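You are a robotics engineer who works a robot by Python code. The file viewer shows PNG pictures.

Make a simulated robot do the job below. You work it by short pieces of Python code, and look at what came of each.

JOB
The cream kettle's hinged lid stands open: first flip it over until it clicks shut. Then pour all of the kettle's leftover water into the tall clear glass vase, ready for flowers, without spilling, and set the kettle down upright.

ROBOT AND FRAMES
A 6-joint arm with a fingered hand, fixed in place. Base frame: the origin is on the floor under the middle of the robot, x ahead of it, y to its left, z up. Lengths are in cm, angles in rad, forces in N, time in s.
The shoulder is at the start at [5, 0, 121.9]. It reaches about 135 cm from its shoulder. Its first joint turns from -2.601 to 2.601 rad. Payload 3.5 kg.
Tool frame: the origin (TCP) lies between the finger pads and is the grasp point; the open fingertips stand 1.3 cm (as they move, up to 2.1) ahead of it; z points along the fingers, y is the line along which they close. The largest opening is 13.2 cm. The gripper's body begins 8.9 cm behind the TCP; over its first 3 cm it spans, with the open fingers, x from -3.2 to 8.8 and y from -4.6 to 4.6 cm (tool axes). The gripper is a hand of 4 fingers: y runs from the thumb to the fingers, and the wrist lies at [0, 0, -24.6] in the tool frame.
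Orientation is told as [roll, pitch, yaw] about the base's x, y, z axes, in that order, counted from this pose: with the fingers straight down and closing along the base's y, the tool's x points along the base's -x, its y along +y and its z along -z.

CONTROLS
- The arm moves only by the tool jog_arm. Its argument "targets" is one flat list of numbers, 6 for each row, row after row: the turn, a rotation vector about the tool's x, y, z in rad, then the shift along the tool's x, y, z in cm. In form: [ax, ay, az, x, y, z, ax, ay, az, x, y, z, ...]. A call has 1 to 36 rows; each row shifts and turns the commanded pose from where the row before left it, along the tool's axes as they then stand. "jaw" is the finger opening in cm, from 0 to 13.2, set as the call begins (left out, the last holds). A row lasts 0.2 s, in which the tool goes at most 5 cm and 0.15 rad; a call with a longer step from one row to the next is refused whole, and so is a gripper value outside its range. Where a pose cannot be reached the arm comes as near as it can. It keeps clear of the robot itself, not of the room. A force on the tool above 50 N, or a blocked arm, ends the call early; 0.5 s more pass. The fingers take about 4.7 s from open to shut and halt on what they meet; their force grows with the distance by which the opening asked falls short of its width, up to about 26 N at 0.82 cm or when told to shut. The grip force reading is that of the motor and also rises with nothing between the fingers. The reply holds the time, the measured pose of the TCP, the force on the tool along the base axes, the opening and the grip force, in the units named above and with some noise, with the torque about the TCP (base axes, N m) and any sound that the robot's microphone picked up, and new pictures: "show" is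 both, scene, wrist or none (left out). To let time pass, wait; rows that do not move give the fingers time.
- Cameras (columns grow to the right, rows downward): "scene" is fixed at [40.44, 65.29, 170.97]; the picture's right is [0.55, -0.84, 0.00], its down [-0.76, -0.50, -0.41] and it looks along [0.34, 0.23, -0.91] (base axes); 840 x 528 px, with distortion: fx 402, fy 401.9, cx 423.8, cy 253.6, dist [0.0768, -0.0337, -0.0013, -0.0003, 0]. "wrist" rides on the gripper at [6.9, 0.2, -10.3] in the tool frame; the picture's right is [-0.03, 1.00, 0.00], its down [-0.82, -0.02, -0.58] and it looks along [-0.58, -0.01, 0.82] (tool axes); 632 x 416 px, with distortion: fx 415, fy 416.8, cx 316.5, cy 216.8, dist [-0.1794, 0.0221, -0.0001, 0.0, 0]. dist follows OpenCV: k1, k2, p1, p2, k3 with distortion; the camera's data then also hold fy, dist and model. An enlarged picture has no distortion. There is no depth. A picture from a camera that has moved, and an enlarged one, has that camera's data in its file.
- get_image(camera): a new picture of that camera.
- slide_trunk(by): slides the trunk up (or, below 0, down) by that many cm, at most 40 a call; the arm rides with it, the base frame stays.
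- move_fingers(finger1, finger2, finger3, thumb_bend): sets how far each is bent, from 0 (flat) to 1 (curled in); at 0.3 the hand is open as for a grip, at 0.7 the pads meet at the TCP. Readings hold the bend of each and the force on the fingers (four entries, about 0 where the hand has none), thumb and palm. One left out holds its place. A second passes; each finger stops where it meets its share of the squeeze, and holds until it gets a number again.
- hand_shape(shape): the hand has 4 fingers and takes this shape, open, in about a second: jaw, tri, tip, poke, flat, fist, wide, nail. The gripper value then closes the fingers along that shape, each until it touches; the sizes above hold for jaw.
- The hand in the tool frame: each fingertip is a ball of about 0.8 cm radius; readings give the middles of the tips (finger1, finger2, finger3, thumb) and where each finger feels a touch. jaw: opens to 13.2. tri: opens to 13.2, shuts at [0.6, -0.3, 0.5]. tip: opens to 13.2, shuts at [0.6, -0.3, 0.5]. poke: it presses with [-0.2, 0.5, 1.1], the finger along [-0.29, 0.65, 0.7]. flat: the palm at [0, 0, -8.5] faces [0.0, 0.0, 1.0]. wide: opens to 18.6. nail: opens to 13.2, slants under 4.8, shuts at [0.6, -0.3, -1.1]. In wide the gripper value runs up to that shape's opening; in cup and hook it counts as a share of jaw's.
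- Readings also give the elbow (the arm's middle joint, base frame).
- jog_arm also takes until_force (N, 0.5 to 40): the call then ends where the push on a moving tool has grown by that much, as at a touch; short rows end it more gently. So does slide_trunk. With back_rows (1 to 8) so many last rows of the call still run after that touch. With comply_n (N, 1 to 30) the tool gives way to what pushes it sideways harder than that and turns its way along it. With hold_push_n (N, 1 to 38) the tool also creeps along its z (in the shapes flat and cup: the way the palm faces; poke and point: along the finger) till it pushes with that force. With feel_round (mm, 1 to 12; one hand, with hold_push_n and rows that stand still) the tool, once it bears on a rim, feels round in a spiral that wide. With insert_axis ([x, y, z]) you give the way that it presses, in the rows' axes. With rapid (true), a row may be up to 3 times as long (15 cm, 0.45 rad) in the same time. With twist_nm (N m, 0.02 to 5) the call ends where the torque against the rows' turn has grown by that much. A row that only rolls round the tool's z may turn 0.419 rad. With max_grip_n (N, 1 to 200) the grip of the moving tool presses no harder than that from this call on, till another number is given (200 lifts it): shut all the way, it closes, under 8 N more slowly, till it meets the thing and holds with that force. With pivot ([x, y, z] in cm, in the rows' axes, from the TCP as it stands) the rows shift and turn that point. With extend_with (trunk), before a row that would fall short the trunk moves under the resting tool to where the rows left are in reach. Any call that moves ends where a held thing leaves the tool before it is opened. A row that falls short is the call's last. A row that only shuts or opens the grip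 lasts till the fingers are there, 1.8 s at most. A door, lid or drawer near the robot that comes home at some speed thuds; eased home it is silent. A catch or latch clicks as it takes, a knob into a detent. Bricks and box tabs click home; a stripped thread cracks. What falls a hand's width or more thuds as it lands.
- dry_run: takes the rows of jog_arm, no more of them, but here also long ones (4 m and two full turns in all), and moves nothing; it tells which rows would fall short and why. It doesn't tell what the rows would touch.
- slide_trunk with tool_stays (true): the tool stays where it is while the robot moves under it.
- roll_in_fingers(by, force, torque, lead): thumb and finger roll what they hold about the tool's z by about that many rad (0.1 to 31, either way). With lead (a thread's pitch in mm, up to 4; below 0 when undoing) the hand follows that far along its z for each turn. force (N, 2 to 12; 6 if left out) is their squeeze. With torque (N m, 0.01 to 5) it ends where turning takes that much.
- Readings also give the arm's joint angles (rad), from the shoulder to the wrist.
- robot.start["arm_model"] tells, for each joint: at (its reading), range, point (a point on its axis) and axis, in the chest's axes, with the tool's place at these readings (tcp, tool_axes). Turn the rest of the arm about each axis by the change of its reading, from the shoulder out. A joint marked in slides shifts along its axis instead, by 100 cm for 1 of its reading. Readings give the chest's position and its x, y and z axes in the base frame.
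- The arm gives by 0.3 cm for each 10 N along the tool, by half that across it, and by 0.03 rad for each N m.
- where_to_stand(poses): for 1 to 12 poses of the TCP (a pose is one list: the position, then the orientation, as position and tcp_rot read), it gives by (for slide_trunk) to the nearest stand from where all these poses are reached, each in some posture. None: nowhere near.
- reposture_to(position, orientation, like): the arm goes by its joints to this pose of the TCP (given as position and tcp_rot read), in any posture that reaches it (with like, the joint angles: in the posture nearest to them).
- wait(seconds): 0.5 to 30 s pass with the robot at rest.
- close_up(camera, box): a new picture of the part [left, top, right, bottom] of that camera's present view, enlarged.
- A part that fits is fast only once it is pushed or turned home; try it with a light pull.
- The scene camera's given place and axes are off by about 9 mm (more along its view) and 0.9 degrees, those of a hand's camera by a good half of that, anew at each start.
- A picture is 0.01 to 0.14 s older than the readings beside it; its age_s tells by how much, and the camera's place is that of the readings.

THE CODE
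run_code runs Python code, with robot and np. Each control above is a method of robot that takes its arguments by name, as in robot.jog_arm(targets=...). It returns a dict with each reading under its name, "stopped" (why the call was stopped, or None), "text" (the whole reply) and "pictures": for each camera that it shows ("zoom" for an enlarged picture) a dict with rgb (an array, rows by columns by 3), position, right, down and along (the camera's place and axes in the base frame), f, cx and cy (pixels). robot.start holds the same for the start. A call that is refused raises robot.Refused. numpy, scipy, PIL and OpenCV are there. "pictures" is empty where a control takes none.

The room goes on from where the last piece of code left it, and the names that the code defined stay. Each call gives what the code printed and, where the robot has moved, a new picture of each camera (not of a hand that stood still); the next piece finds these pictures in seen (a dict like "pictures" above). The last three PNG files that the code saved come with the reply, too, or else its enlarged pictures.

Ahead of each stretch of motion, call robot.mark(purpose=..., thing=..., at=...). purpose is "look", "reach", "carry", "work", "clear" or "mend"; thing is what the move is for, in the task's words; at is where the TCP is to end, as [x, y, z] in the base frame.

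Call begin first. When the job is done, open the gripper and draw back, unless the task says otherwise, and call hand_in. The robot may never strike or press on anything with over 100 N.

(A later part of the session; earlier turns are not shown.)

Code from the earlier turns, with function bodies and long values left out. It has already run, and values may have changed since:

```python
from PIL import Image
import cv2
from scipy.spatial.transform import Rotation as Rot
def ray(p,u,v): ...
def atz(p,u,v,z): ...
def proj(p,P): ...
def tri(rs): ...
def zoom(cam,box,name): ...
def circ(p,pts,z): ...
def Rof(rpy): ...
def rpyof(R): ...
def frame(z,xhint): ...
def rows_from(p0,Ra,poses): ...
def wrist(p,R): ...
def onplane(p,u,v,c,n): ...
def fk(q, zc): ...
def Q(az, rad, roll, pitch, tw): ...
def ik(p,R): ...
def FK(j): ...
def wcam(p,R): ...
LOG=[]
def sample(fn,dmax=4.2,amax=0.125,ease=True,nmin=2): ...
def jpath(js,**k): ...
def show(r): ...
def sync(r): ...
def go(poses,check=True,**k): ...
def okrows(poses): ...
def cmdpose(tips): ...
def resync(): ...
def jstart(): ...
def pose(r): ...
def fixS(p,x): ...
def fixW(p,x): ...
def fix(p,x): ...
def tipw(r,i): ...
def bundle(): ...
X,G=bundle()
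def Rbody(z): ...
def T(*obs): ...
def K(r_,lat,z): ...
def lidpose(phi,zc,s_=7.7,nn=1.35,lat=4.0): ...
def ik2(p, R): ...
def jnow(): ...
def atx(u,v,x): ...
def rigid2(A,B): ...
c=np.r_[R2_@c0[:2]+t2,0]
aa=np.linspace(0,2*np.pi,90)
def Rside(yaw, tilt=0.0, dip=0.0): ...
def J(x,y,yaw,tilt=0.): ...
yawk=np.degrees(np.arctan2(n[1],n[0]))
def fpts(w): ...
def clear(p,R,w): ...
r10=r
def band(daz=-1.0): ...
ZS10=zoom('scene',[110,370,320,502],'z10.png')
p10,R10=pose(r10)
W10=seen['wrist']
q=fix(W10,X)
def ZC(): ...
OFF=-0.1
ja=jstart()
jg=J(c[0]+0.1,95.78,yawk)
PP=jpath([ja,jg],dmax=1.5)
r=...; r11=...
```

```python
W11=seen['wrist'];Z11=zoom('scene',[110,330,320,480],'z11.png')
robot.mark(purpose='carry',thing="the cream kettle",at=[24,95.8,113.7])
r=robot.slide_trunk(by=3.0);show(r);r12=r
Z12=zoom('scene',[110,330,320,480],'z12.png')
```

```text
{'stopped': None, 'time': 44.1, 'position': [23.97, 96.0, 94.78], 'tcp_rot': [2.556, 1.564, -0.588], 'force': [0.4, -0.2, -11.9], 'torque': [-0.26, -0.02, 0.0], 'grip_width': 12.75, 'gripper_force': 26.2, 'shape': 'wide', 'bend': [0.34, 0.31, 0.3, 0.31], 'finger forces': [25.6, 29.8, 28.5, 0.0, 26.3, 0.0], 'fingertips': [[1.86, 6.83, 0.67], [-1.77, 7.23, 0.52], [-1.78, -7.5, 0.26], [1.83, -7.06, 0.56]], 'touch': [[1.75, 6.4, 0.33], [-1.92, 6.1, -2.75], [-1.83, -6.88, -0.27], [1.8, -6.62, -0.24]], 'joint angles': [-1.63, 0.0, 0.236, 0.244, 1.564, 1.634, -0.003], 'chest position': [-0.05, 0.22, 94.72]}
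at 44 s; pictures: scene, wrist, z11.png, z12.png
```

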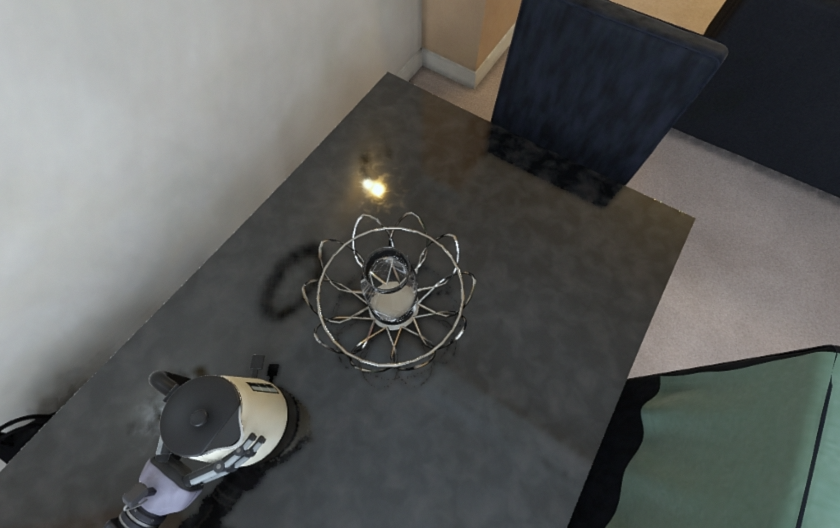

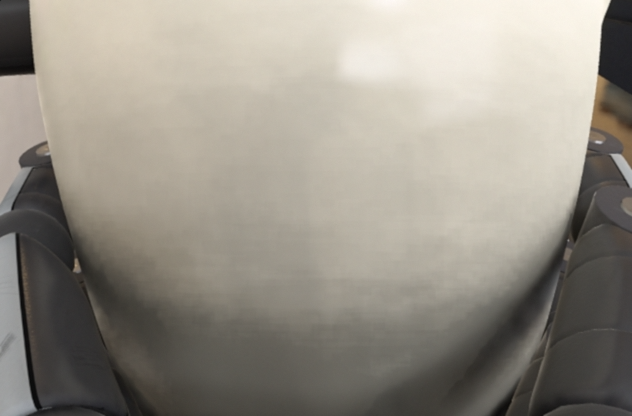

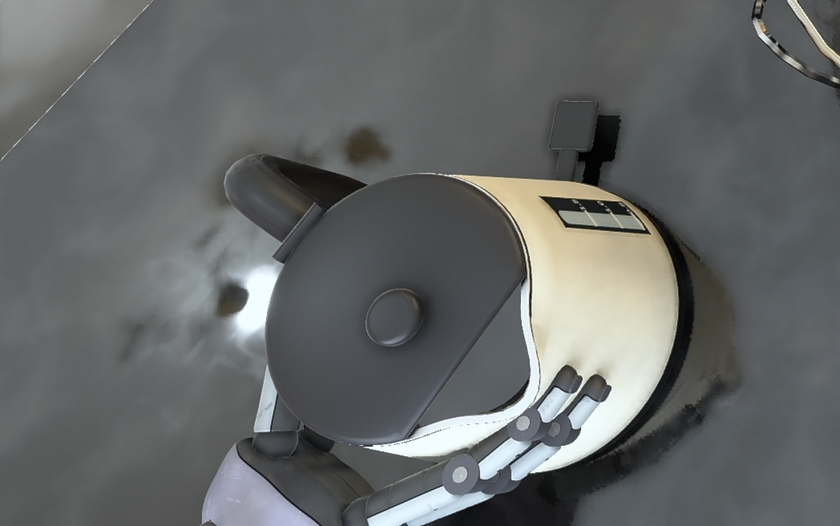

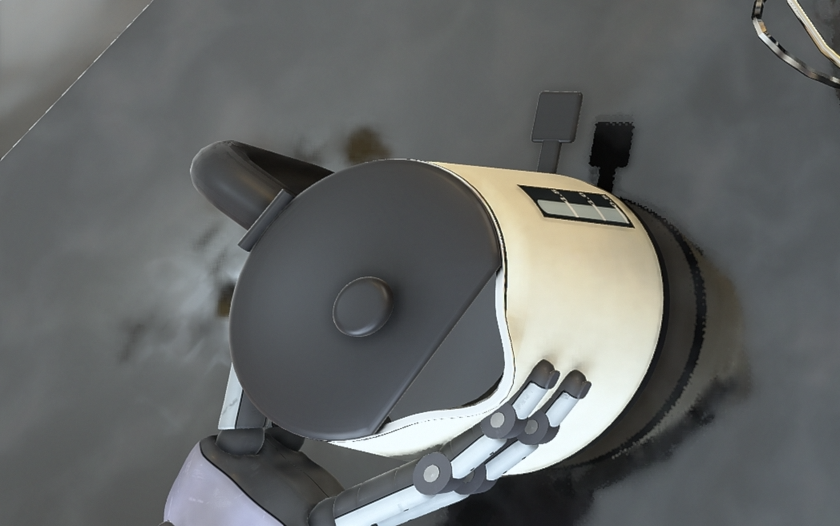

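```python
r=robot.slide_trunk(by=19.1);show(r);r13=r
resync();print(jnow());OFF=band(-2.5)
```

```text
{'stopped': None, 'time': 46.9, 'position': [23.96, 96.01, 113.86], 'tcp_rot': [2.678, 1.562, -0.468], 'force': [0.9, 0.5, -11.1], 'torque': [-0.22, 0.0, -0.01], 'grip_width': 12.75, 'gripper_force': 26.0, 'shape': 'wide', 'bend': [0.34, 0.31, 0.3, 0.31], 'finger forces': [25.9, 30.0, 29.1, 0.0, 26.1, 0.0], 'fingertips': [[1.86, 6.83, 0.67], [-1.77, 7.23, 0.52], [-1.78, -7.5, 0.26], [1.83, -7.06, 0.56]], 'touch': [[1.81, 6.31, 0.26], [-1.95, 6.06, -2.81], [-1.95, -6.92, -0.18], [1.77, -6.63, -0.12]], 'joint angles': [-1.63, 0.0, 0.236, 0.244, 1.562, 1.634, -0.003], 'chest position': [-0.03, 0.12, 113.78]}
[ 93.35  96.08   1.56   1.63  -0.   113.6 ]
band [-0.4  -0.35 -0.3  -0.25 -0.2  -0.15 -0.1  -0.05 -0.    0.05  0.1   0.15]
at 47 s; pictures: scene, wrist
```

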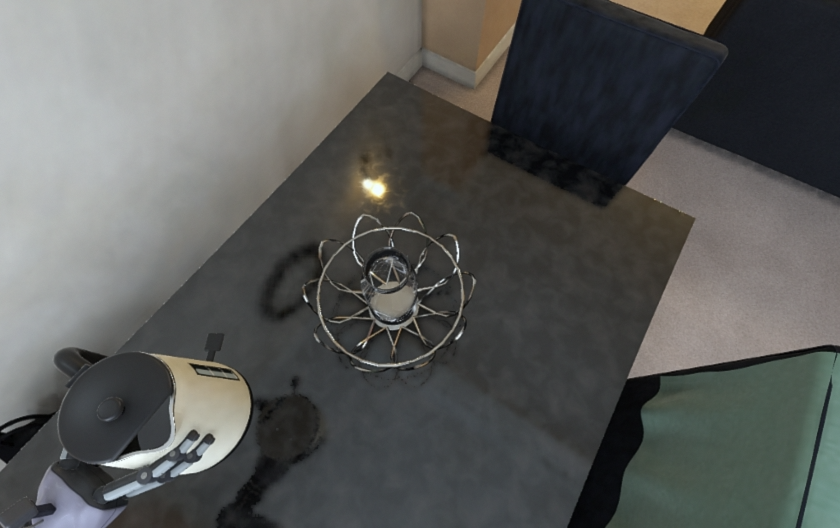

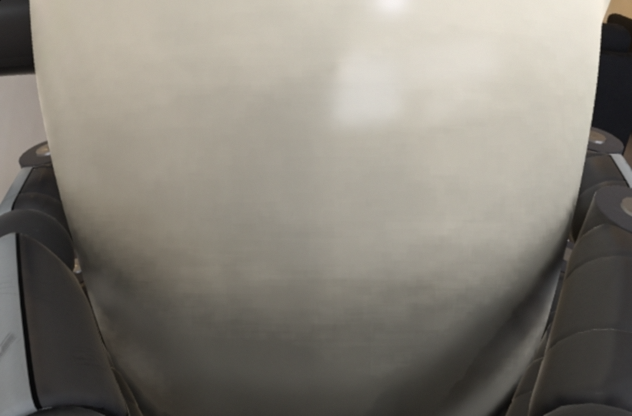

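```python
p11,R11=pose(r11)
lipw=atz(fix(Z11,X),527,412,99.05);print(lipw,K(-8.1,0,99.0))
ZS13=zoom('scene',[40,330,280,480],'z13.png')
LIP=R11.T@(K(-8.05,0.12,99.0)-p11);print('lip in tool',LIP)
p13,R13=pose(r13);im=ZS13['rgb'].copy();u=proj(fix(ZS13,X),p13+R13@LIP)[0];cv2.circle(im,(int(u[0]),int(u[1])),3,(255,0,0),-1);Image.fromarray(im).save('z13.png')
g=np.mgrid[-8:8:.2,-8:8:.2,81.3:99:.2].reshape(3,-1).T;g=g[np.hypot(g[:,0],g[:,1])<Rbody(g[:,2])-.25]
print('cap',len(g)*.008,'now',(g[:,2]<83.4).sum()*.008)
for th in range(50,105,5):
    a=np.radians(th);hh=-g[:,0]*np.sin(a)+g[:,2]*np.cos(a)
    print(th,[round((hh<-f*np.sin(a)+z*np.cos(a)).sum()*.008) for f,z in((5.75,99),(7.9,99))])
V=G['vase']
def pourpose(th,off=1.8,dx=0.):
    R=Rside(0,th);l=R@LIP
    return np.array([V[0]+dx-l[0],V[1]+off-l[1],ZC()]),R
KP=np.array([K(Rbody(z)*np.cos(a),Rbody(z)*np.sin(a),z) for z in np.linspace(79.7,99,20) for a in aa[::2]]+[K(-6.3-1.8*t,0,96+3*t) for t in np.linspace(0,1,6)]+[[33.9,103.3,81.5],[35.3,101,81.5]])
KT=np.vstack([(KP-p11)@R11,fpts(13.2)*[1,1.12,1]])
def vclear(p,R):
    P=p+KT@R.T;rr=np.linalg.norm(P[:,:2]-V[:2],axis=1);o=[]
    for rad,z in((4.5,102.6),(5.6,96),(19.5,94.5)):
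        a=rr-rad;b=P[:,2]-z;o.append(np.where((a>0)&(b>0),np.hypot(a,b),np.maximum(a,b)).min())
    return np.array(o)
for th in (30,40,50,60,70,80,90,100,110,115):
    p,R=pourpose(th);print(th,p,p+R@LIP,vclear(p,R),ik2(p,R))
```

```text
[23.81 87.58 99.05] [23.95 87.59 99.  ]
lip in tool [7.29 8.19 0.25]
cap 2505.992 now 388.056
50 [1641, 1283]
55 [1428, 1021]
60 [1187, 777]
65 [956, 558]
70 [739, 370]
75 [542, 215]
80 [366, 95]
85 [212, 19]
90 [93, 0]
95 [6, 0]
100 [0, 0]
30 [ 59.8   98.41 113.66] [ 60.06  87.67 115.87] [4.99 6.86 4.76] [ 72.96 102.93   1.57   1.27   0.52 113.66]
40 [ 59.8   98.63 113.66] [ 60.06  87.67 113.97] [5.32 8.96 4.82] [ 72.99 103.14   1.57   1.27   0.7  113.66]
50 [ 59.8   98.52 113.66] [ 60.06  87.67 112.06] [ 5.5  10.48  5.32] [ 72.98 103.03   1.57   1.27   0.87 113.66]
60 [ 59.8   98.08 113.66] [ 60.06  87.67 110.2 ] [ 5.18 10.39  6.23] [ 72.9  102.61   1.57   1.27   1.05 113.66]
70 [ 59.8   97.32 113.66] [ 60.06  87.67 108.45] [ 4.58 10.38  7.56] [ 72.78 101.88   1.57   1.27   1.22 113.66]
80 [ 59.8   96.27 113.66] [ 60.06  87.67 106.85] [4.19 9.93 9.3 ] [ 72.6  100.88   1.57   1.27   1.4  113.66]
90 [ 59.8   94.95 113.66] [ 60.06  87.67 105.46] [ 2.81  9.41 10.87] [ 72.38  99.63   1.57   1.26   1.57 113.66]
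100 [ 59.8   93.42 113.66] [ 60.06  87.67 104.32] [1.67 8.27 9.77] [ 72.11  98.17   1.57   1.26   1.75 113.66]
110 [ 59.8   91.71 113.66] [ 60.06  87.67 103.46] [0.82 7.42 8.92] [ 71.79  96.55   1.57   1.25   1.92 113.66]
115 [ 59.8   90.81 113.66] [ 60.06  87.67 103.15] [0.5 7.1 8.6] [ 71.63  95.69   1.57   1.25   2.01 113.66]
at 47 s; pictures: z13.png
```

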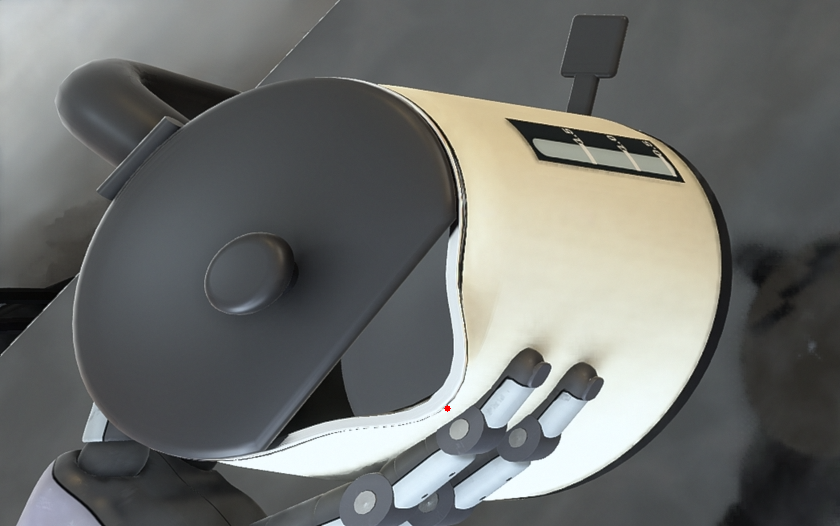

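```python
OFF=-0.14
def margins(PP):
    return [d for d in (-.3,-.2,-.1,0,.1,.2,.3) if okrows([(p+[0,0,d],R) for p,R in PP])]
ja=jstart();pa,Ra=FK(ja);pb,Rb=pourpose(52,2.0)
sm=lambda t:t*t*(3-2*t)
PP=[]
for t in np.linspace(0,1,21)[1:]:
    u=sm(t);p=pa+(pb-pa)*u;p[1]=pa[1]+(pb[1]-pa[1])*sm(min(1,t*1.5))
    PP.append((p,Ra@Rot.from_rotvec(Rot.from_matrix(Ra.T@Rb).as_rotvec()*u).as_matrix()))
PP=[FK(np.r_[ik2(p,R)[:5],ZC()]) for p,R in PP]
print(np.min([vclear(*q) for q in PP],0));m=margins(PP);print(m)
if -.1 in m and .1 in m:
    robot.mark(purpose='carry',thing="the cream kettle",at=[round(float(v),1) for v in pb])
    r=go(PP+[PP[-1]]*2);r14=r
```

```text
[ 5.66 10.37  4.76]
[-0.3, -0.2, -0.1, 0, 0.1, 0.2]
{'stopped': None, 'time': 52.5, 'position': [59.9, 98.66, 113.77], 'tcp_rot': [-1.568, 0.665, 1.57], 'force': [-0.1, -0.4, -11.3], 'mean force': [-0.06, -0.07, -11.73], 'torque': [-0.59, 0.01, -0.02], 'grip_width': 12.59, 'gripper_force': 25.9, 'shape': 'wide', 'bend': [0.33, 0.31, 0.3, 0.32], 'finger forces': [29.0, 33.6, 28.2, 0.0, 23.9, 0.0], 'fingertips': [[1.83, 6.75, 0.62], [-1.78, 7.27, 0.41], [-1.85, -7.37, 0.45], [1.82, -6.98, 0.65]], 'touch': [[1.8, 6.3, 0.22], [-1.93, 6.17, -2.82], [-1.85, -6.9, -0.29], [1.86, -6.48, -0.15]], 'joint angles': [-1.274, 0.0, 0.272, 0.279, 1.573, 1.276, 0.906], "joints allow a turn about the tool's z of": [2.094, -3.84], 'chest position': [-0.08, 0.04, 113.84]}
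rows 22 err [0.1  0.   0.13] [-0.1   0.13 -0.15]
at 52 s; pictures: scene, wrist
```

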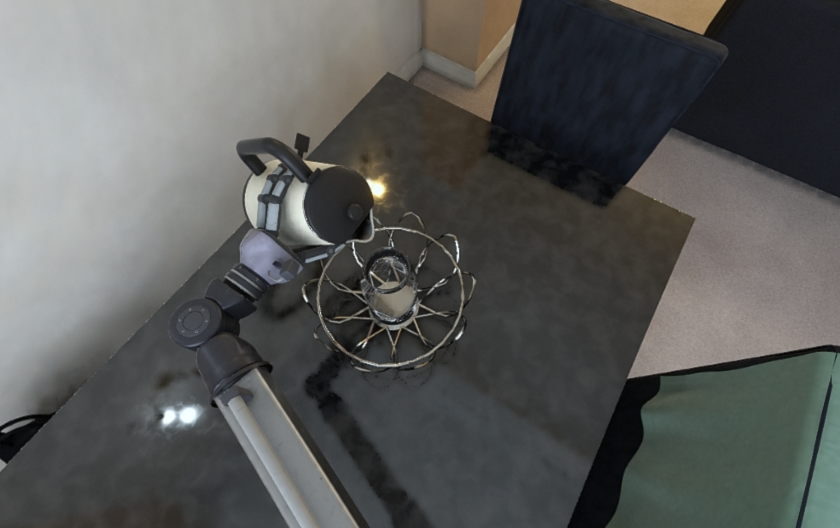

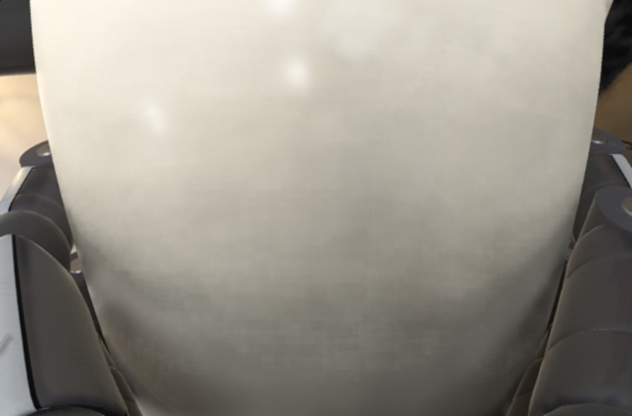

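```python
def look(r,name,box=[290,180,490,330]):
    Z=zoom('scene',box,name);im=Z['rgb'].copy();q=fix(Z,X);p,R=pose(r);l=p+R@LIP
    for P,col in ((l,(255,0,0)),(np.r_[l[:2],V[2]],(255,255,0)),(V[:3],(0,255,0)),(p+R@(R11.T@(K(-1.15,0,102)-p11)),(255,0,255))):
        u=proj(q,P)[0];cv2.circle(im,(int(u[0]),int(u[1])),2,col,-1)
    Image.fromarray(im).save(name);print('lip',l,l-V[:3]);return Z
Z14=look(r14,'z14.png')
RING=np.c_[V[0]+4.4*np.cos(aa),V[1]+4.4*np.sin(aa),aa*0+V[2]]
SP=np.array([K(-(Rbody(z)+2.1*max(0,(z-96)/3)*max(0,1-abs(a)/.65))*np.cos(a),(Rbody(z)+2.1*max(0,(z-96)/3)*max(0,1-abs(a)/.65))*np.sin(a),z) for z in np.linspace(92,99.3,20) for a in np.linspace(-1.2,1.2,41)])
KT2=np.vstack([KT,(SP-p11)@R11])
for dz in (-1.5,-2):
    o=[]
    for th in (52,60,70,80,90,100,108,112):
        p,R=pourpose(th,np.interp(th,[70,90,110],[2,1.7,1.0]));P=p+[0,0,dz+.13]+KT2@R.T;o.append(np.linalg.norm(P[:,None]-RING[None],axis=2).min())
    print(dz,np.array(o))
```

```text
lip [ 60.12  87.87 111.82] [0.07 2.   9.23]
-1.5 [4.71 4.17 3.75 3.42 2.68 2.26 2.02 1.81]
-2 [4.25 3.76 3.43 3.15 2.25 1.89 1.72 1.49]
at 52 s; pictures: z14.png
```

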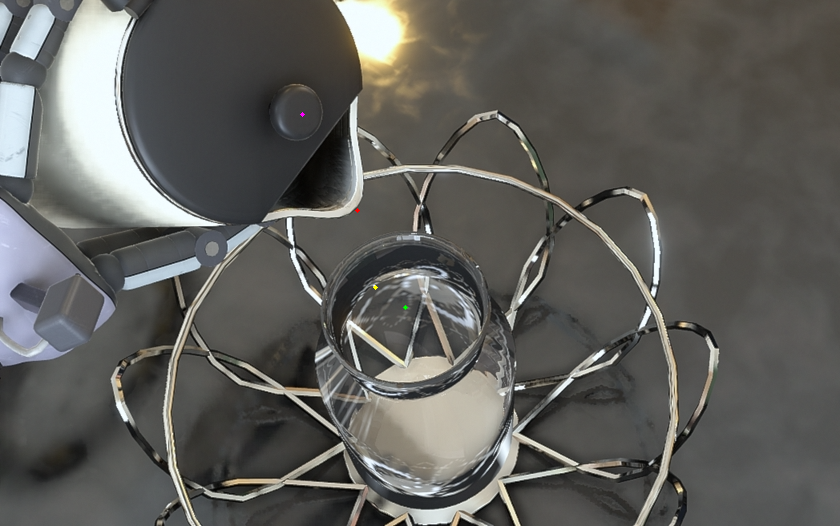

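```python
offf=lambda th:np.interp(th,[52,70,90,110],[2,1.8,1.5,0.9])
def pp_(th):
    p,R=pourpose(th,offf(th),-0.03);return FK(np.r_[ik2(p,R)[:5],ZC()])
robot.mark(purpose='work',thing="the kettle's leftover water",at=[59.8,91.2,112.0])
r=robot.slide_trunk(by=-1.8);show(r)
resync();print(jnow(),ZC())
ths=np.r_[53,55,57.5,60,62,63.5,64.7,np.arange(65.5,78.1,0.5)]
PP=[pp_(t) for t in ths];m=margins(PP);print(len(PP),m)
if m:
    OFF+=np.mean(m);PP=[pp_(t) for t in ths]
    r=go(PP,show='scene');r15=r
    Image.fromarray(cv2.resize(r['pictures']['scene']['rgb'][200:330,300:480],None,fx=4,fy=4,interpolation=cv2.INTER_CUBIC)).save('s15.png')
    Z15=look(r,'z15.png')
```

```text
{'stopped': None, 'time': 53.5, 'position': [59.75, 98.54, 112.02], 'tcp_rot': [-1.572, 0.668, 1.568], 'force': [0.9, 0.1, -11.6], 'torque': [-0.61, 0.01, 0.07], 'grip_width': 12.59, 'gripper_force': 25.7, 'shape': 'wide', 'bend': [0.33, 0.31, 0.3, 0.32], 'finger forces': [29.0, 33.6, 28.2, 0.1, 24.0, 0.0], 'fingertips': [[1.83, 6.75, 0.62], [-1.78, 7.27, 0.41], [-1.85, -7.37, 0.45], [1.82, -6.98, 0.65]], 'touch': [[1.82, 6.26, 0.13], [-1.85, 6.21, -2.82], [-1.96, -6.88, -0.21], [1.8, -6.49, -0.23]], 'joint angles': [-1.274, 0.0, 0.271, 0.279, 1.569, 1.276, 0.906], 'chest position': [0.1, 0.16, 112.26]}
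[ 73.01 103.14   1.57   1.27   0.91 111.87] 112.12
33 [-0.3, -0.2, -0.1, 0, 0.1]
{'stopped': None, 'time': 60.6, 'position': [59.63, 96.38, 112.03], 'tcp_rot': [-1.571, 0.209, 1.571], 'force': [-0.2, 0.0, -10.9], 'torque': [-0.63, 0.01, 0.02], 'grip_width': 12.27, 'gripper_force': 25.9, 'shape': 'wide', 'bend': [0.32, 0.3, 0.32, 0.33], 'finger forces': [31.6, 36.3, 29.0, 0.1, 26.1, 0.1], 'fingertips': [[1.79, 6.96, 0.44], [-1.87, 7.45, 0.24], [-1.82, -7.1, 0.49], [1.7, -6.69, 0.68]], 'touch': [[1.83, 6.58, 0.03], [-1.96, 6.97, 0.01], [-1.91, -6.64, -0.05], [1.78, -6.34, -0.1]], 'joint angles': [-1.269, 0.0, 0.26, 0.269, 1.569, 1.269, 1.363], "joints allow a turn about the tool's z of": [1.571, -4.363], 'chest position': [0.1, 0.17, 112.26]}
rows 33 err [-0.14 -0.    0.01] [ 0.03 -0.01  0.01]
lip [ 59.89  87.55 105.53] [-0.17  1.68  2.94]
at 61 s; pictures: scene, wrist, s15.png, z15.png
```

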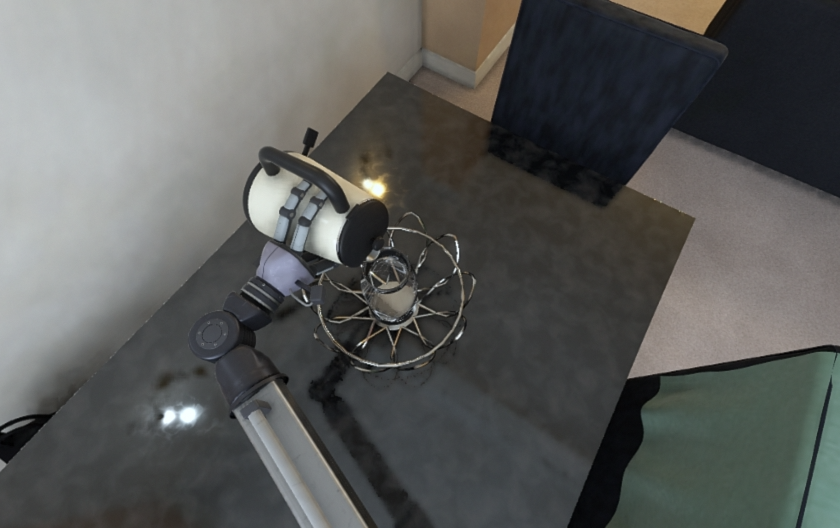

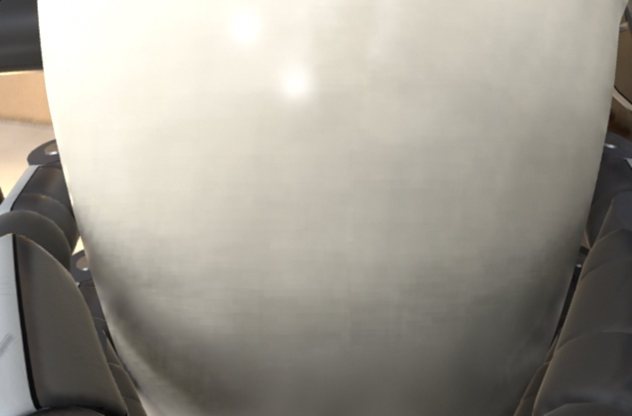

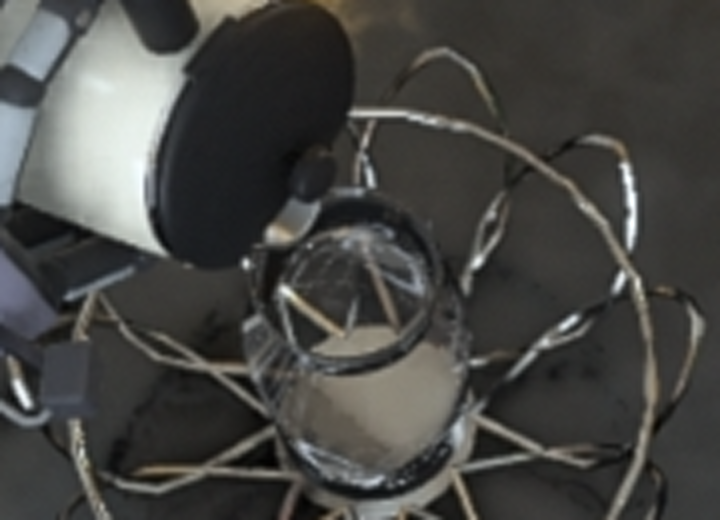

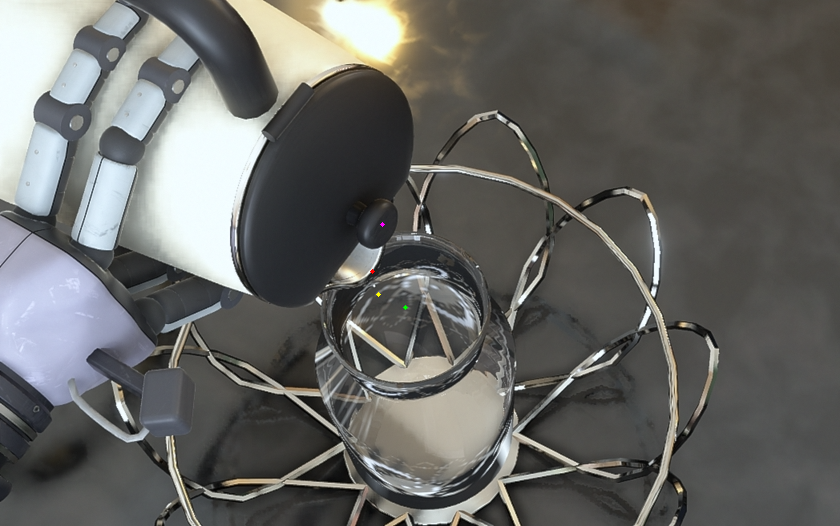

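```python
def pp_(th):
    p,R=pourpose(th,offf(th),0.05);return FK(np.r_[ik2(p,R)[:5],ZC()])
resync();print(jnow(),ZC())
PP=[pp_(t) for t in np.arange(78.4,92.1,0.4)]
r=go(PP,show='scene');r16=r
Image.fromarray(cv2.resize(r['pictures']['scene']['rgb'][200:330,300:480],None,fx=4,fy=4,interpolation=cv2.INTER_CUBIC)).save('s16.png')
Z16=look(r,'z16.png')
```

```text
[ 72.64 100.91   1.57   1.27   1.36 111.98] 112.02000000000001
{'stopped': None, 'time': 68.3, 'position': [59.83, 94.2, 111.99], 'tcp_rot': [-1.574, -0.033, 1.571], 'force': [0.1, -0.8, -10.2], 'torque': [-0.51, -0.02, -0.02], 'grip_width': 12.27, 'gripper_force': 25.9, 'shape': 'wide', 'bend': [0.32, 0.3, 0.32, 0.33], 'finger forces': [31.6, 36.0, 30.0, 0.0, 26.5, 0.0], 'fingertips': [[1.79, 6.96, 0.44], [-1.87, 7.45, 0.24], [-1.82, -7.1, 0.49], [1.7, -6.69, 0.68]], 'touch': [[1.82, 6.6, 0.04], [-1.93, 6.97, -0.03], [-1.93, -6.67, -0.13], [1.76, -6.38, -0.15]], 'joint angles': [-1.262, 0.0, 0.251, 0.258, 1.567, 1.262, 1.606], "joints allow a turn about the tool's z of": [1.396, -4.538], 'chest position': [0.09, 0.14, 112.26]}
rows 35 err [-0.02 -0.11 -0.03] [-0.11 -0.18  0.  ]
lip [ 60.11  87.19 103.56] [0.05 1.32 0.98]
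at 69 s; pictures: scene, wrist, s16.png, z16.png
```

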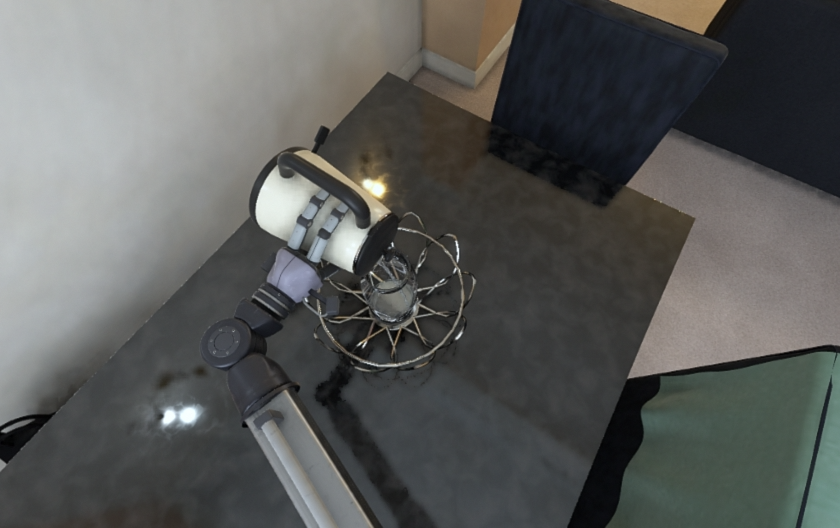

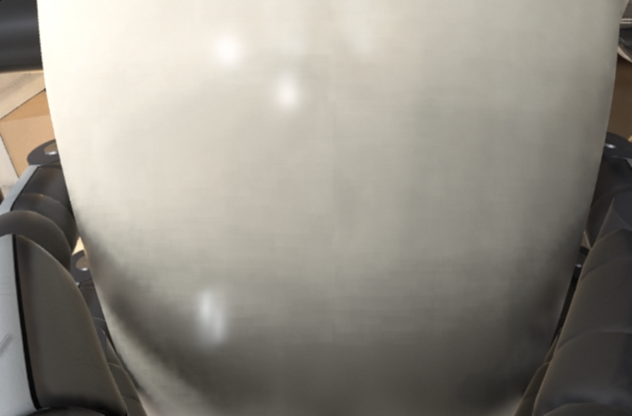

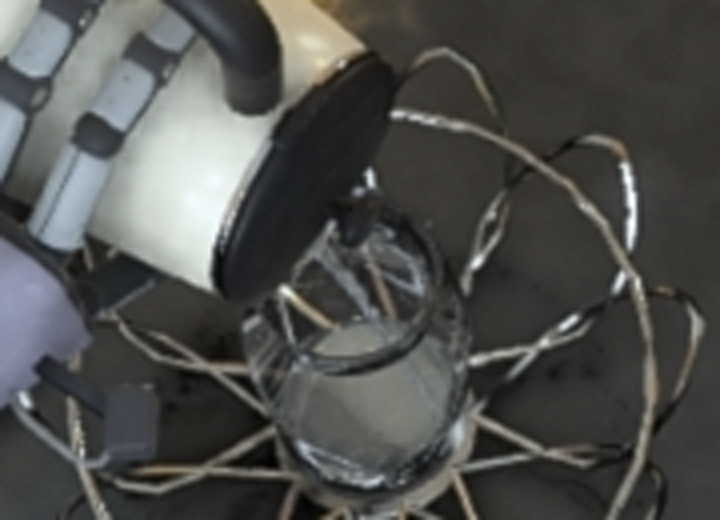

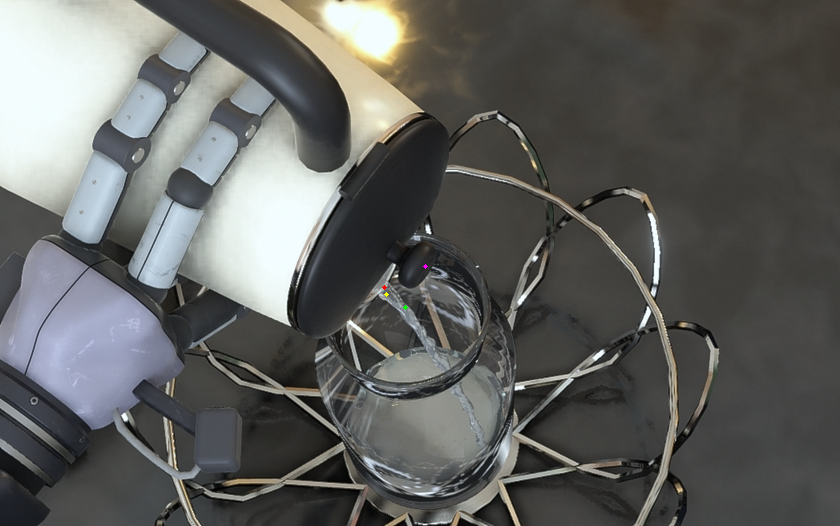

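```python
offf=lambda th:np.interp(th,[52,70,90,92,110],[2,1.8,1.5,1.44,0.5])
PP=[pp_(t) for t in np.r_[np.arange(92.4,100.1,0.4),np.arange(100.6,109.1,0.6)]]
r=go(PP,show='scene');r17=r
Z17=look(r,'z17.png')
```

```text
{'stopped': None, 'time': 78.6, 'position': [59.71, 90.79, 111.93], 'tcp_rot': [-1.572, -0.331, 1.572], 'force': [0.3, 0.6, -9.0], 'torque': [-0.38, -0.01, -0.01], 'grip_width': 12.27, 'gripper_force': 25.8, 'shape': 'wide', 'bend': [0.32, 0.3, 0.32, 0.33], 'finger forces': [31.5, 35.5, 30.7, 0.1, 27.1, 0.0], 'fingertips': [[1.79, 6.96, 0.44], [-1.87, 7.45, 0.24], [-1.82, -7.1, 0.49], [1.7, -6.69, 0.68]], 'touch': [[1.74, 6.67, -0.03], [-1.88, 7.0, 0.02], [-1.92, -6.74, -0.1], [1.75, -6.32, -0.11]], 'joint angles': [-1.25, 0.0, 0.234, 0.241, 1.569, 1.25, 1.904], "joints allow a turn about the tool's z of": [1.047, -4.887], 'chest position': [0.09, 0.14, 112.26]}
rows 35 err [-0.14  0.14 -0.09] [-0.04 -0.06  0.04]
lip [ 59.98  86.56 101.81] [-0.08  0.69 -0.77]
at 79 s; pictures: scene, wrist, z17.png
```

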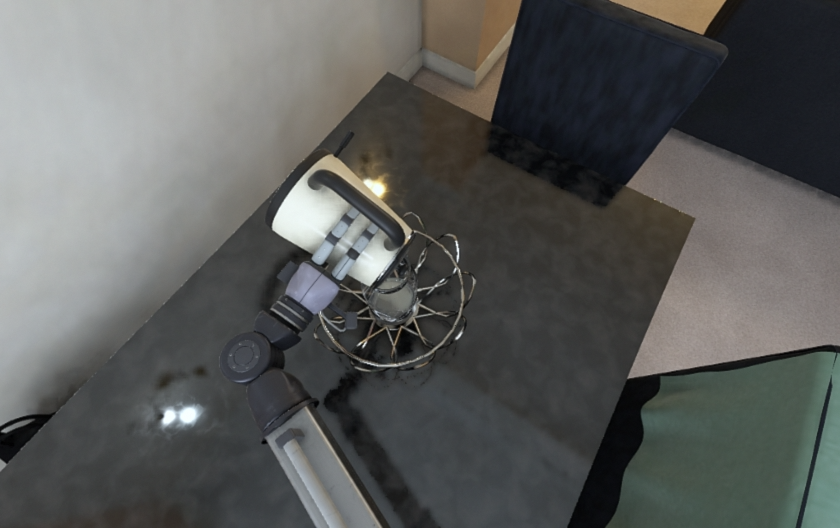

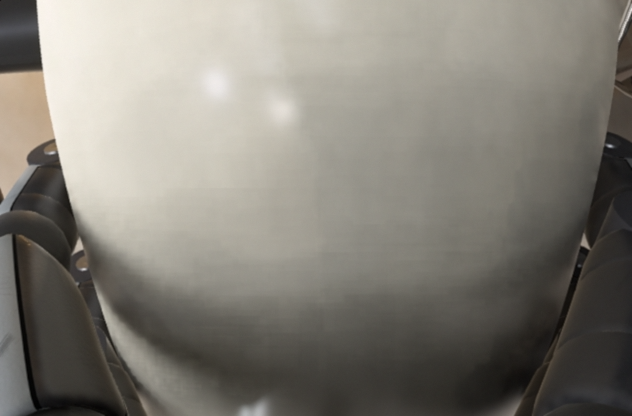

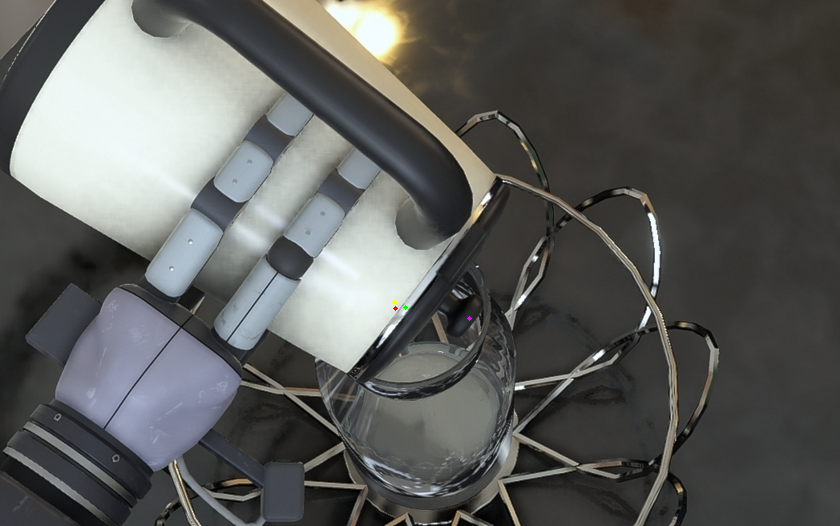

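```python
r=robot.wait(seconds=2);show(r);r18=r
Z18=zoom('scene',[320,243,460,335],'z18.png')
```

```text
{'stopped': None, 'time': 81.7, 'position': [59.71, 90.8, 111.93], 'tcp_rot': [-1.572, -0.331, 1.572], 'force': [0.3, -0.5, -9.0], 'mean force': [0.12, 0.08, -8.83], 'torque': [-0.34, -0.01, -0.01], 'grip_width': 12.27, 'gripper_force': 25.9, 'shape': 'wide', 'bend': [0.32, 0.3, 0.32, 0.33], 'finger forces': [31.5, 35.4, 30.7, 0.0, 27.0, 0.1], 'fingertips': [[1.79, 6.96, 0.44], [-1.87, 7.45, 0.24], [-1.82, -7.1, 0.49], [1.7, -6.69, 0.68]], 'touch': [[1.79, 6.62, -0.03], [-1.91, 6.97, 0.07], [-1.97, -6.68, -0.14], [1.75, -6.31, -0.11]], 'joint angles': [-1.25, 0.0, 0.234, 0.241, 1.569, 1.25, 1.902], 'chest position': [0.09, 0.14, 112.26]}
at 82 s; pictures: scene, wrist, z18.png
```

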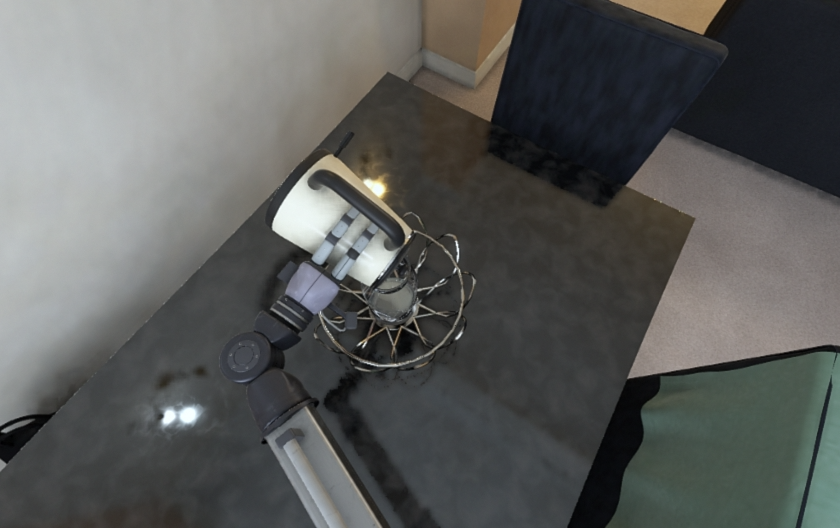

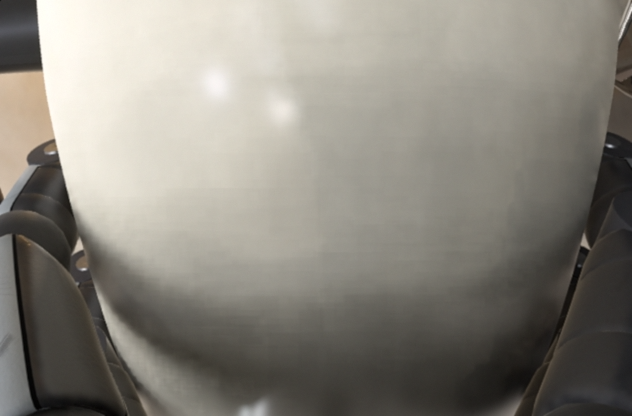

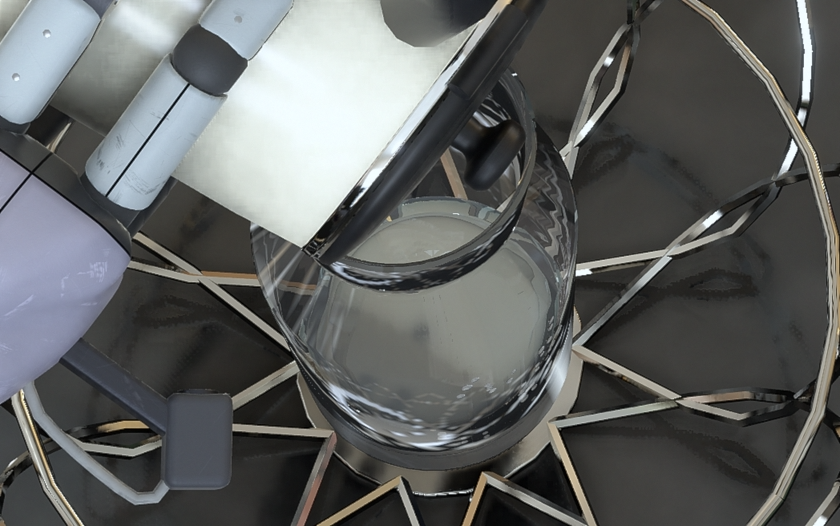

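```python
ja=jstart();print(jnow(),ZC())
def jj(th,dx=0,dy=0):
    p,R=pp_(th);return ik2(p+[dx,dy,0],R)
je=J(26.3,95.8,yawk);je[2]=1.565
way=[ja,jj(95),jj(80),jj(60,-1,0.2),J(52,99.3,0,32),J(38,97.8,0,7),je]
PP=jpath(way,dmax=2.8,amax=0.09);print(len(PP))
print(np.array([np.linalg.norm((p+KT2@R.T)[:,None]-RING[None],axis=2).min() for p,R in PP]),np.min([vclear(*q) for q in PP[8:]],0))
m=margins(PP);print(m)
if -.1 in m and .1 in m:
    robot.mark(purpose='carry',thing="the cream kettle",at=[26.3,95.8,91.7])
    r=go(PP);r19=r
    Z19=zoom('scene',[60,330,300,480],'z19.png')
    Z19b=zoom('scene',[280,200,500,390],'z19b.png')
```

```text
[ 71.6   95.6    1.57   1.25   1.9  112.  ] 112.02000000000001
27
[ 1.88  2.1   2.21  2.35  2.64  3.    3.13  3.35  3.62  3.87  4.09  4.47  5.04  5.45  6.02  6.94  7.66  8.34  9.32 10.6  12.18 14.05 16.08 18.24
 20.54 22.02 22.64] [3.53 8.64 3.1 ]
[-0.3, -0.2, -0.1, 0]
at 82 s; pictures: scene, wrist
```

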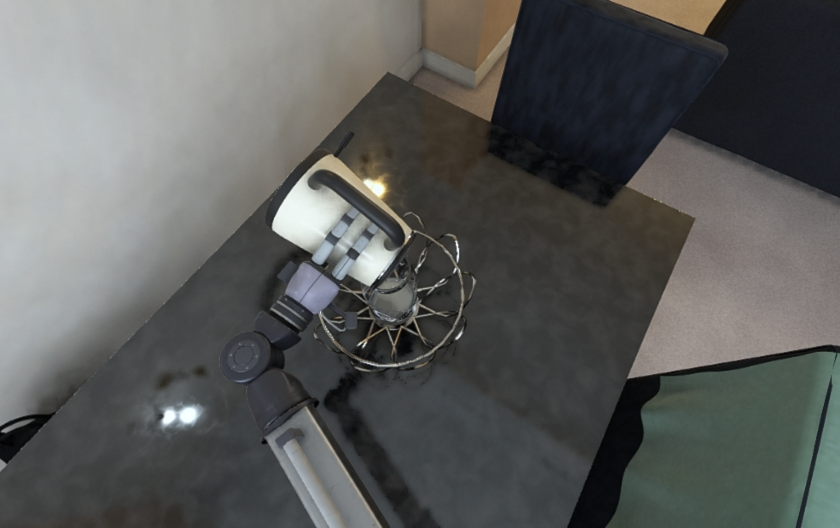

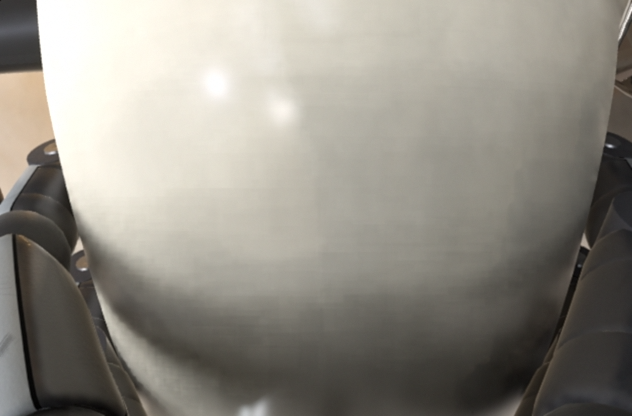

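```python
PP=[(p+[0,0,-np.interp(i,[0,10],[0.04,0.18])],R) for i,(p,R) in enumerate(PP)]
m=margins(PP);print(m)
if -.1 in m and .1 in m:
    OFF-=0.18
    robot.mark(purpose='carry',thing="the cream kettle",at=[26.3,95.8,91.7])
    r=go(PP);r19=r
    Z19=zoom('scene',[60,330,300,480],'z19.png')
    Z19b=zoom('scene',[280,200,500,390],'z19b.png')
```

```text
[-0.3, -0.2, -0.1, 0, 0.1, 0.2]
{'stopped': None, 'time': 87.6, 'position': [26.13, 95.92, 112.06], 'tcp_rot': [-2.011, 1.564, 1.129], 'force': [-0.4, -0.6, -8.4], 'torque': [-0.22, -0.03, 0.0], 'grip_width': 12.19, 'gripper_force': 26.1, 'shape': 'wide', 'bend': [0.33, 0.3, 0.31, 0.34], 'finger forces': [30.0, 32.1, 32.8, 0.1, 28.7, 0.0], 'fingertips': [[1.79, 6.91, 0.47], [-1.73, 7.36, 0.28], [-1.8, -7.21, 0.34], [1.81, -6.8, 0.63]], 'touch': [[1.79, 6.52, 0.05], [-1.92, 6.89, 0.07], [-1.89, -6.73, -0.13], [1.8, -6.34, -0.24]], 'joint angles': [-1.607, 0.0, 0.237, 0.243, 1.567, 1.609, 0.005], "joints allow a turn about the tool's z of": [2.967, -2.967], 'chest position': [0.07, 0.14, 112.26]}
rows 27 err [-0.16  0.12  0.07] [0.34 0.17 0.18]
at 88 s; pictures: scene, wrist, z19.png, z19b.png
```

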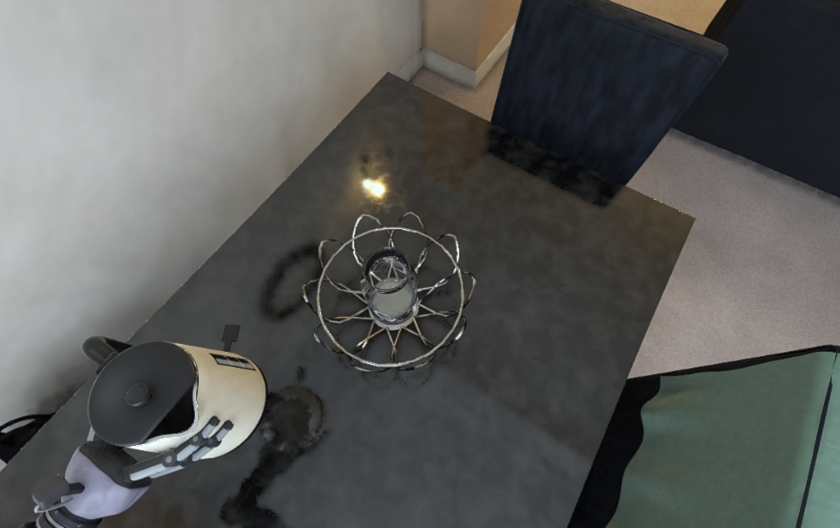

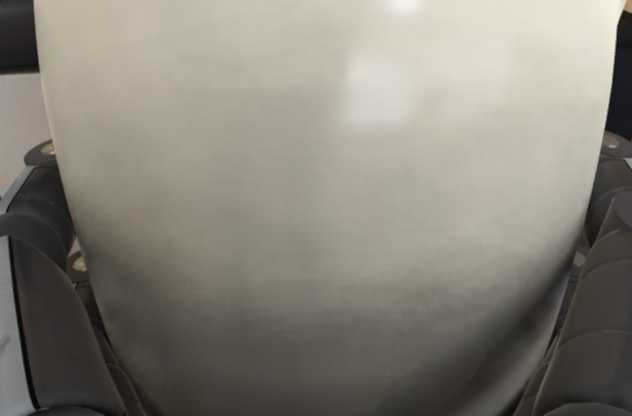

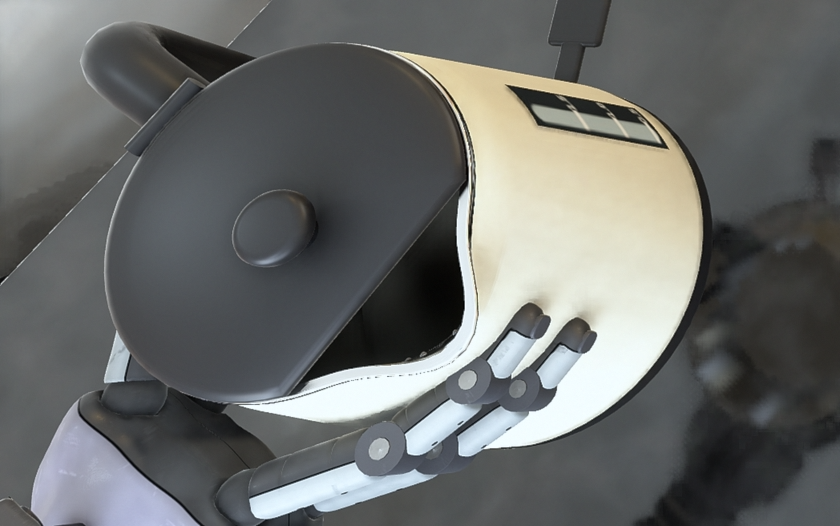

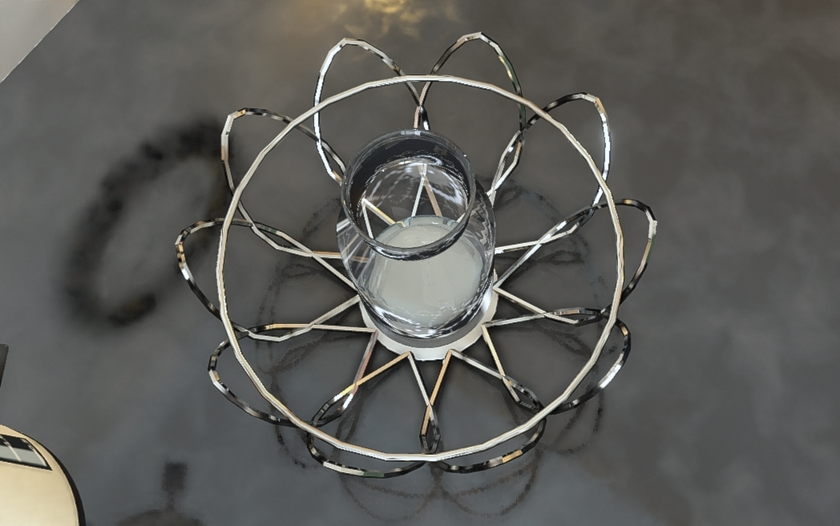

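```python
r=robot.slide_trunk(by=-18.9);show(r)
if not r['stopped']:
    r=robot.slide_trunk(by=-(r['position'][2]-91.55),until_force=6);show(r);r20=r
```

```text
{'stopped': None, 'time': 91.6, 'position': [26.21, 95.89, 93.13], 'tcp_rot': [2.658, 1.565, -0.486], 'force': [0.2, 1.0, -8.9], 'torque': [-0.2, 0.01, 0.01], 'grip_width': 12.19, 'gripper_force': 25.6, 'shape': 'wide', 'bend': [0.33, 0.3, 0.31, 0.33], 'finger forces': [29.9, 31.9, 32.6, 0.0, 28.6, 0.1], 'fingertips': [[1.8, 6.99, 0.54], [-1.73, 7.36, 0.28], [-1.81, -7.23, 0.48], [1.8, -6.75, 0.58]], 'touch': [[1.82, 6.49, 0.03], [-1.88, 6.92, -0.01], [-1.9, -6.65, -0.14], [1.81, -6.34, -0.26]], 'joint angles': [-1.606, 0.0, 0.237, 0.243, 1.567, 1.609, -0.002], 'chest position': [0.04, 0.22, 93.01]}
{'stopped': 'the force on the tool changed by as much as was asked; the commanded pose is now the measured one', 'time': 93.4, 'position': [26.29, 95.87, 91.83], 'tcp_rot': [1.221, 1.57, -1.925], 'force': [-0.4, 0.0, -8.2], 'torque': [-0.23, -0.01, -0.01], 'grip_width': 12.19, 'gripper_force': 25.9, 'shape': 'wide', 'bend': [0.33, 0.3, 0.31, 0.33], 'finger forces': [29.8, 32.0, 32.7, 0.0, 28.7, 0.0], 'fingertips': [[1.8, 6.99, 0.54], [-1.73, 7.36, 0.28], [-1.81, -7.23, 0.48], [1.8, -6.75, 0.58]], 'touch': [[1.78, 6.51, -0.03], [-1.88, 6.83, -0.04], [-1.96, -6.7, -0.22], [1.75, -6.3, -0.18]], 'joint angles': [-1.606, 0.0, 0.237, 0.243, 1.571, 1.609, 0.0], 'chest position': [0.04, 0.02, 91.99]}
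at 93 s; pictures: scene, wrist
```

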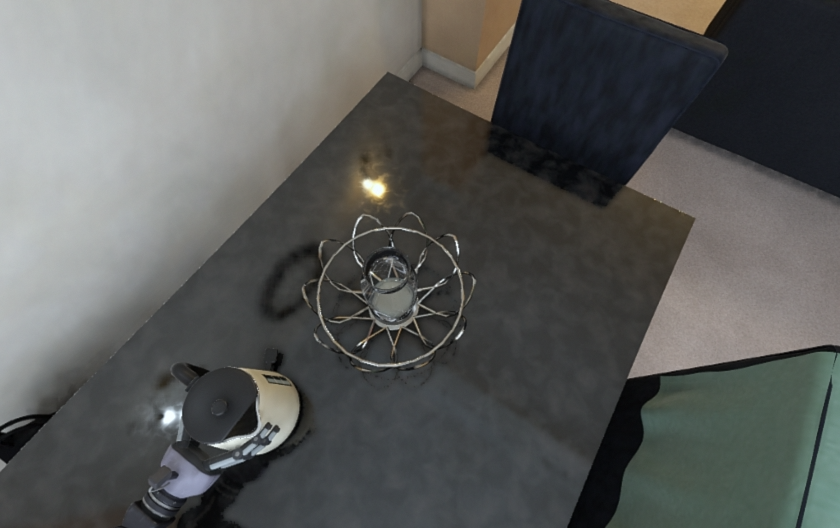

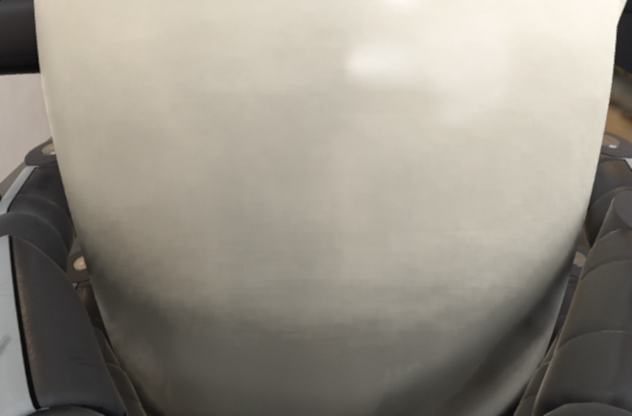

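```python
r=robot.slide_trunk(by=-0.15);show(r);r21=r
resync();print(jnow());OFF=band(2.5)
```

```text
{'stopped': None, 'time': 94.1, 'position': [26.26, 95.83, 91.78], 'tcp_rot': [-2.137, 1.571, 0.996], 'force': [0.5, -0.2, 0.1], 'torque': [-0.14, 0.17, -0.01], 'grip_width': 12.13, 'gripper_force': 26.1, 'shape': 'wide', 'bend': [0.33, 0.3, 0.32, 0.34], 'finger forces': [30.3, 32.7, 32.3, 0.0, 30.3, 0.1], 'fingertips': [[1.77, 6.99, 0.42], [-1.73, 7.36, 0.28], [-1.81, -7.23, 0.48], [1.8, -6.75, 0.58]], 'touch': [[1.79, 6.5, -0.02], [-1.88, 6.97, 0.0], [-1.94, -6.66, -0.16], [1.79, -6.28, -0.16]], 'joint angles': [-1.606, 0.0, 0.237, 0.243, 1.569, 1.609, 0.002], 'chest position': [0.03, -0.07, 91.89]}
[91.96 96.08  1.57  1.61  0.   91.55]
band [-0.4  -0.35 -0.3  -0.25 -0.2  -0.15 -0.1  -0.05 -0.  ]
at 94 s; pictures: scene, wrist
```

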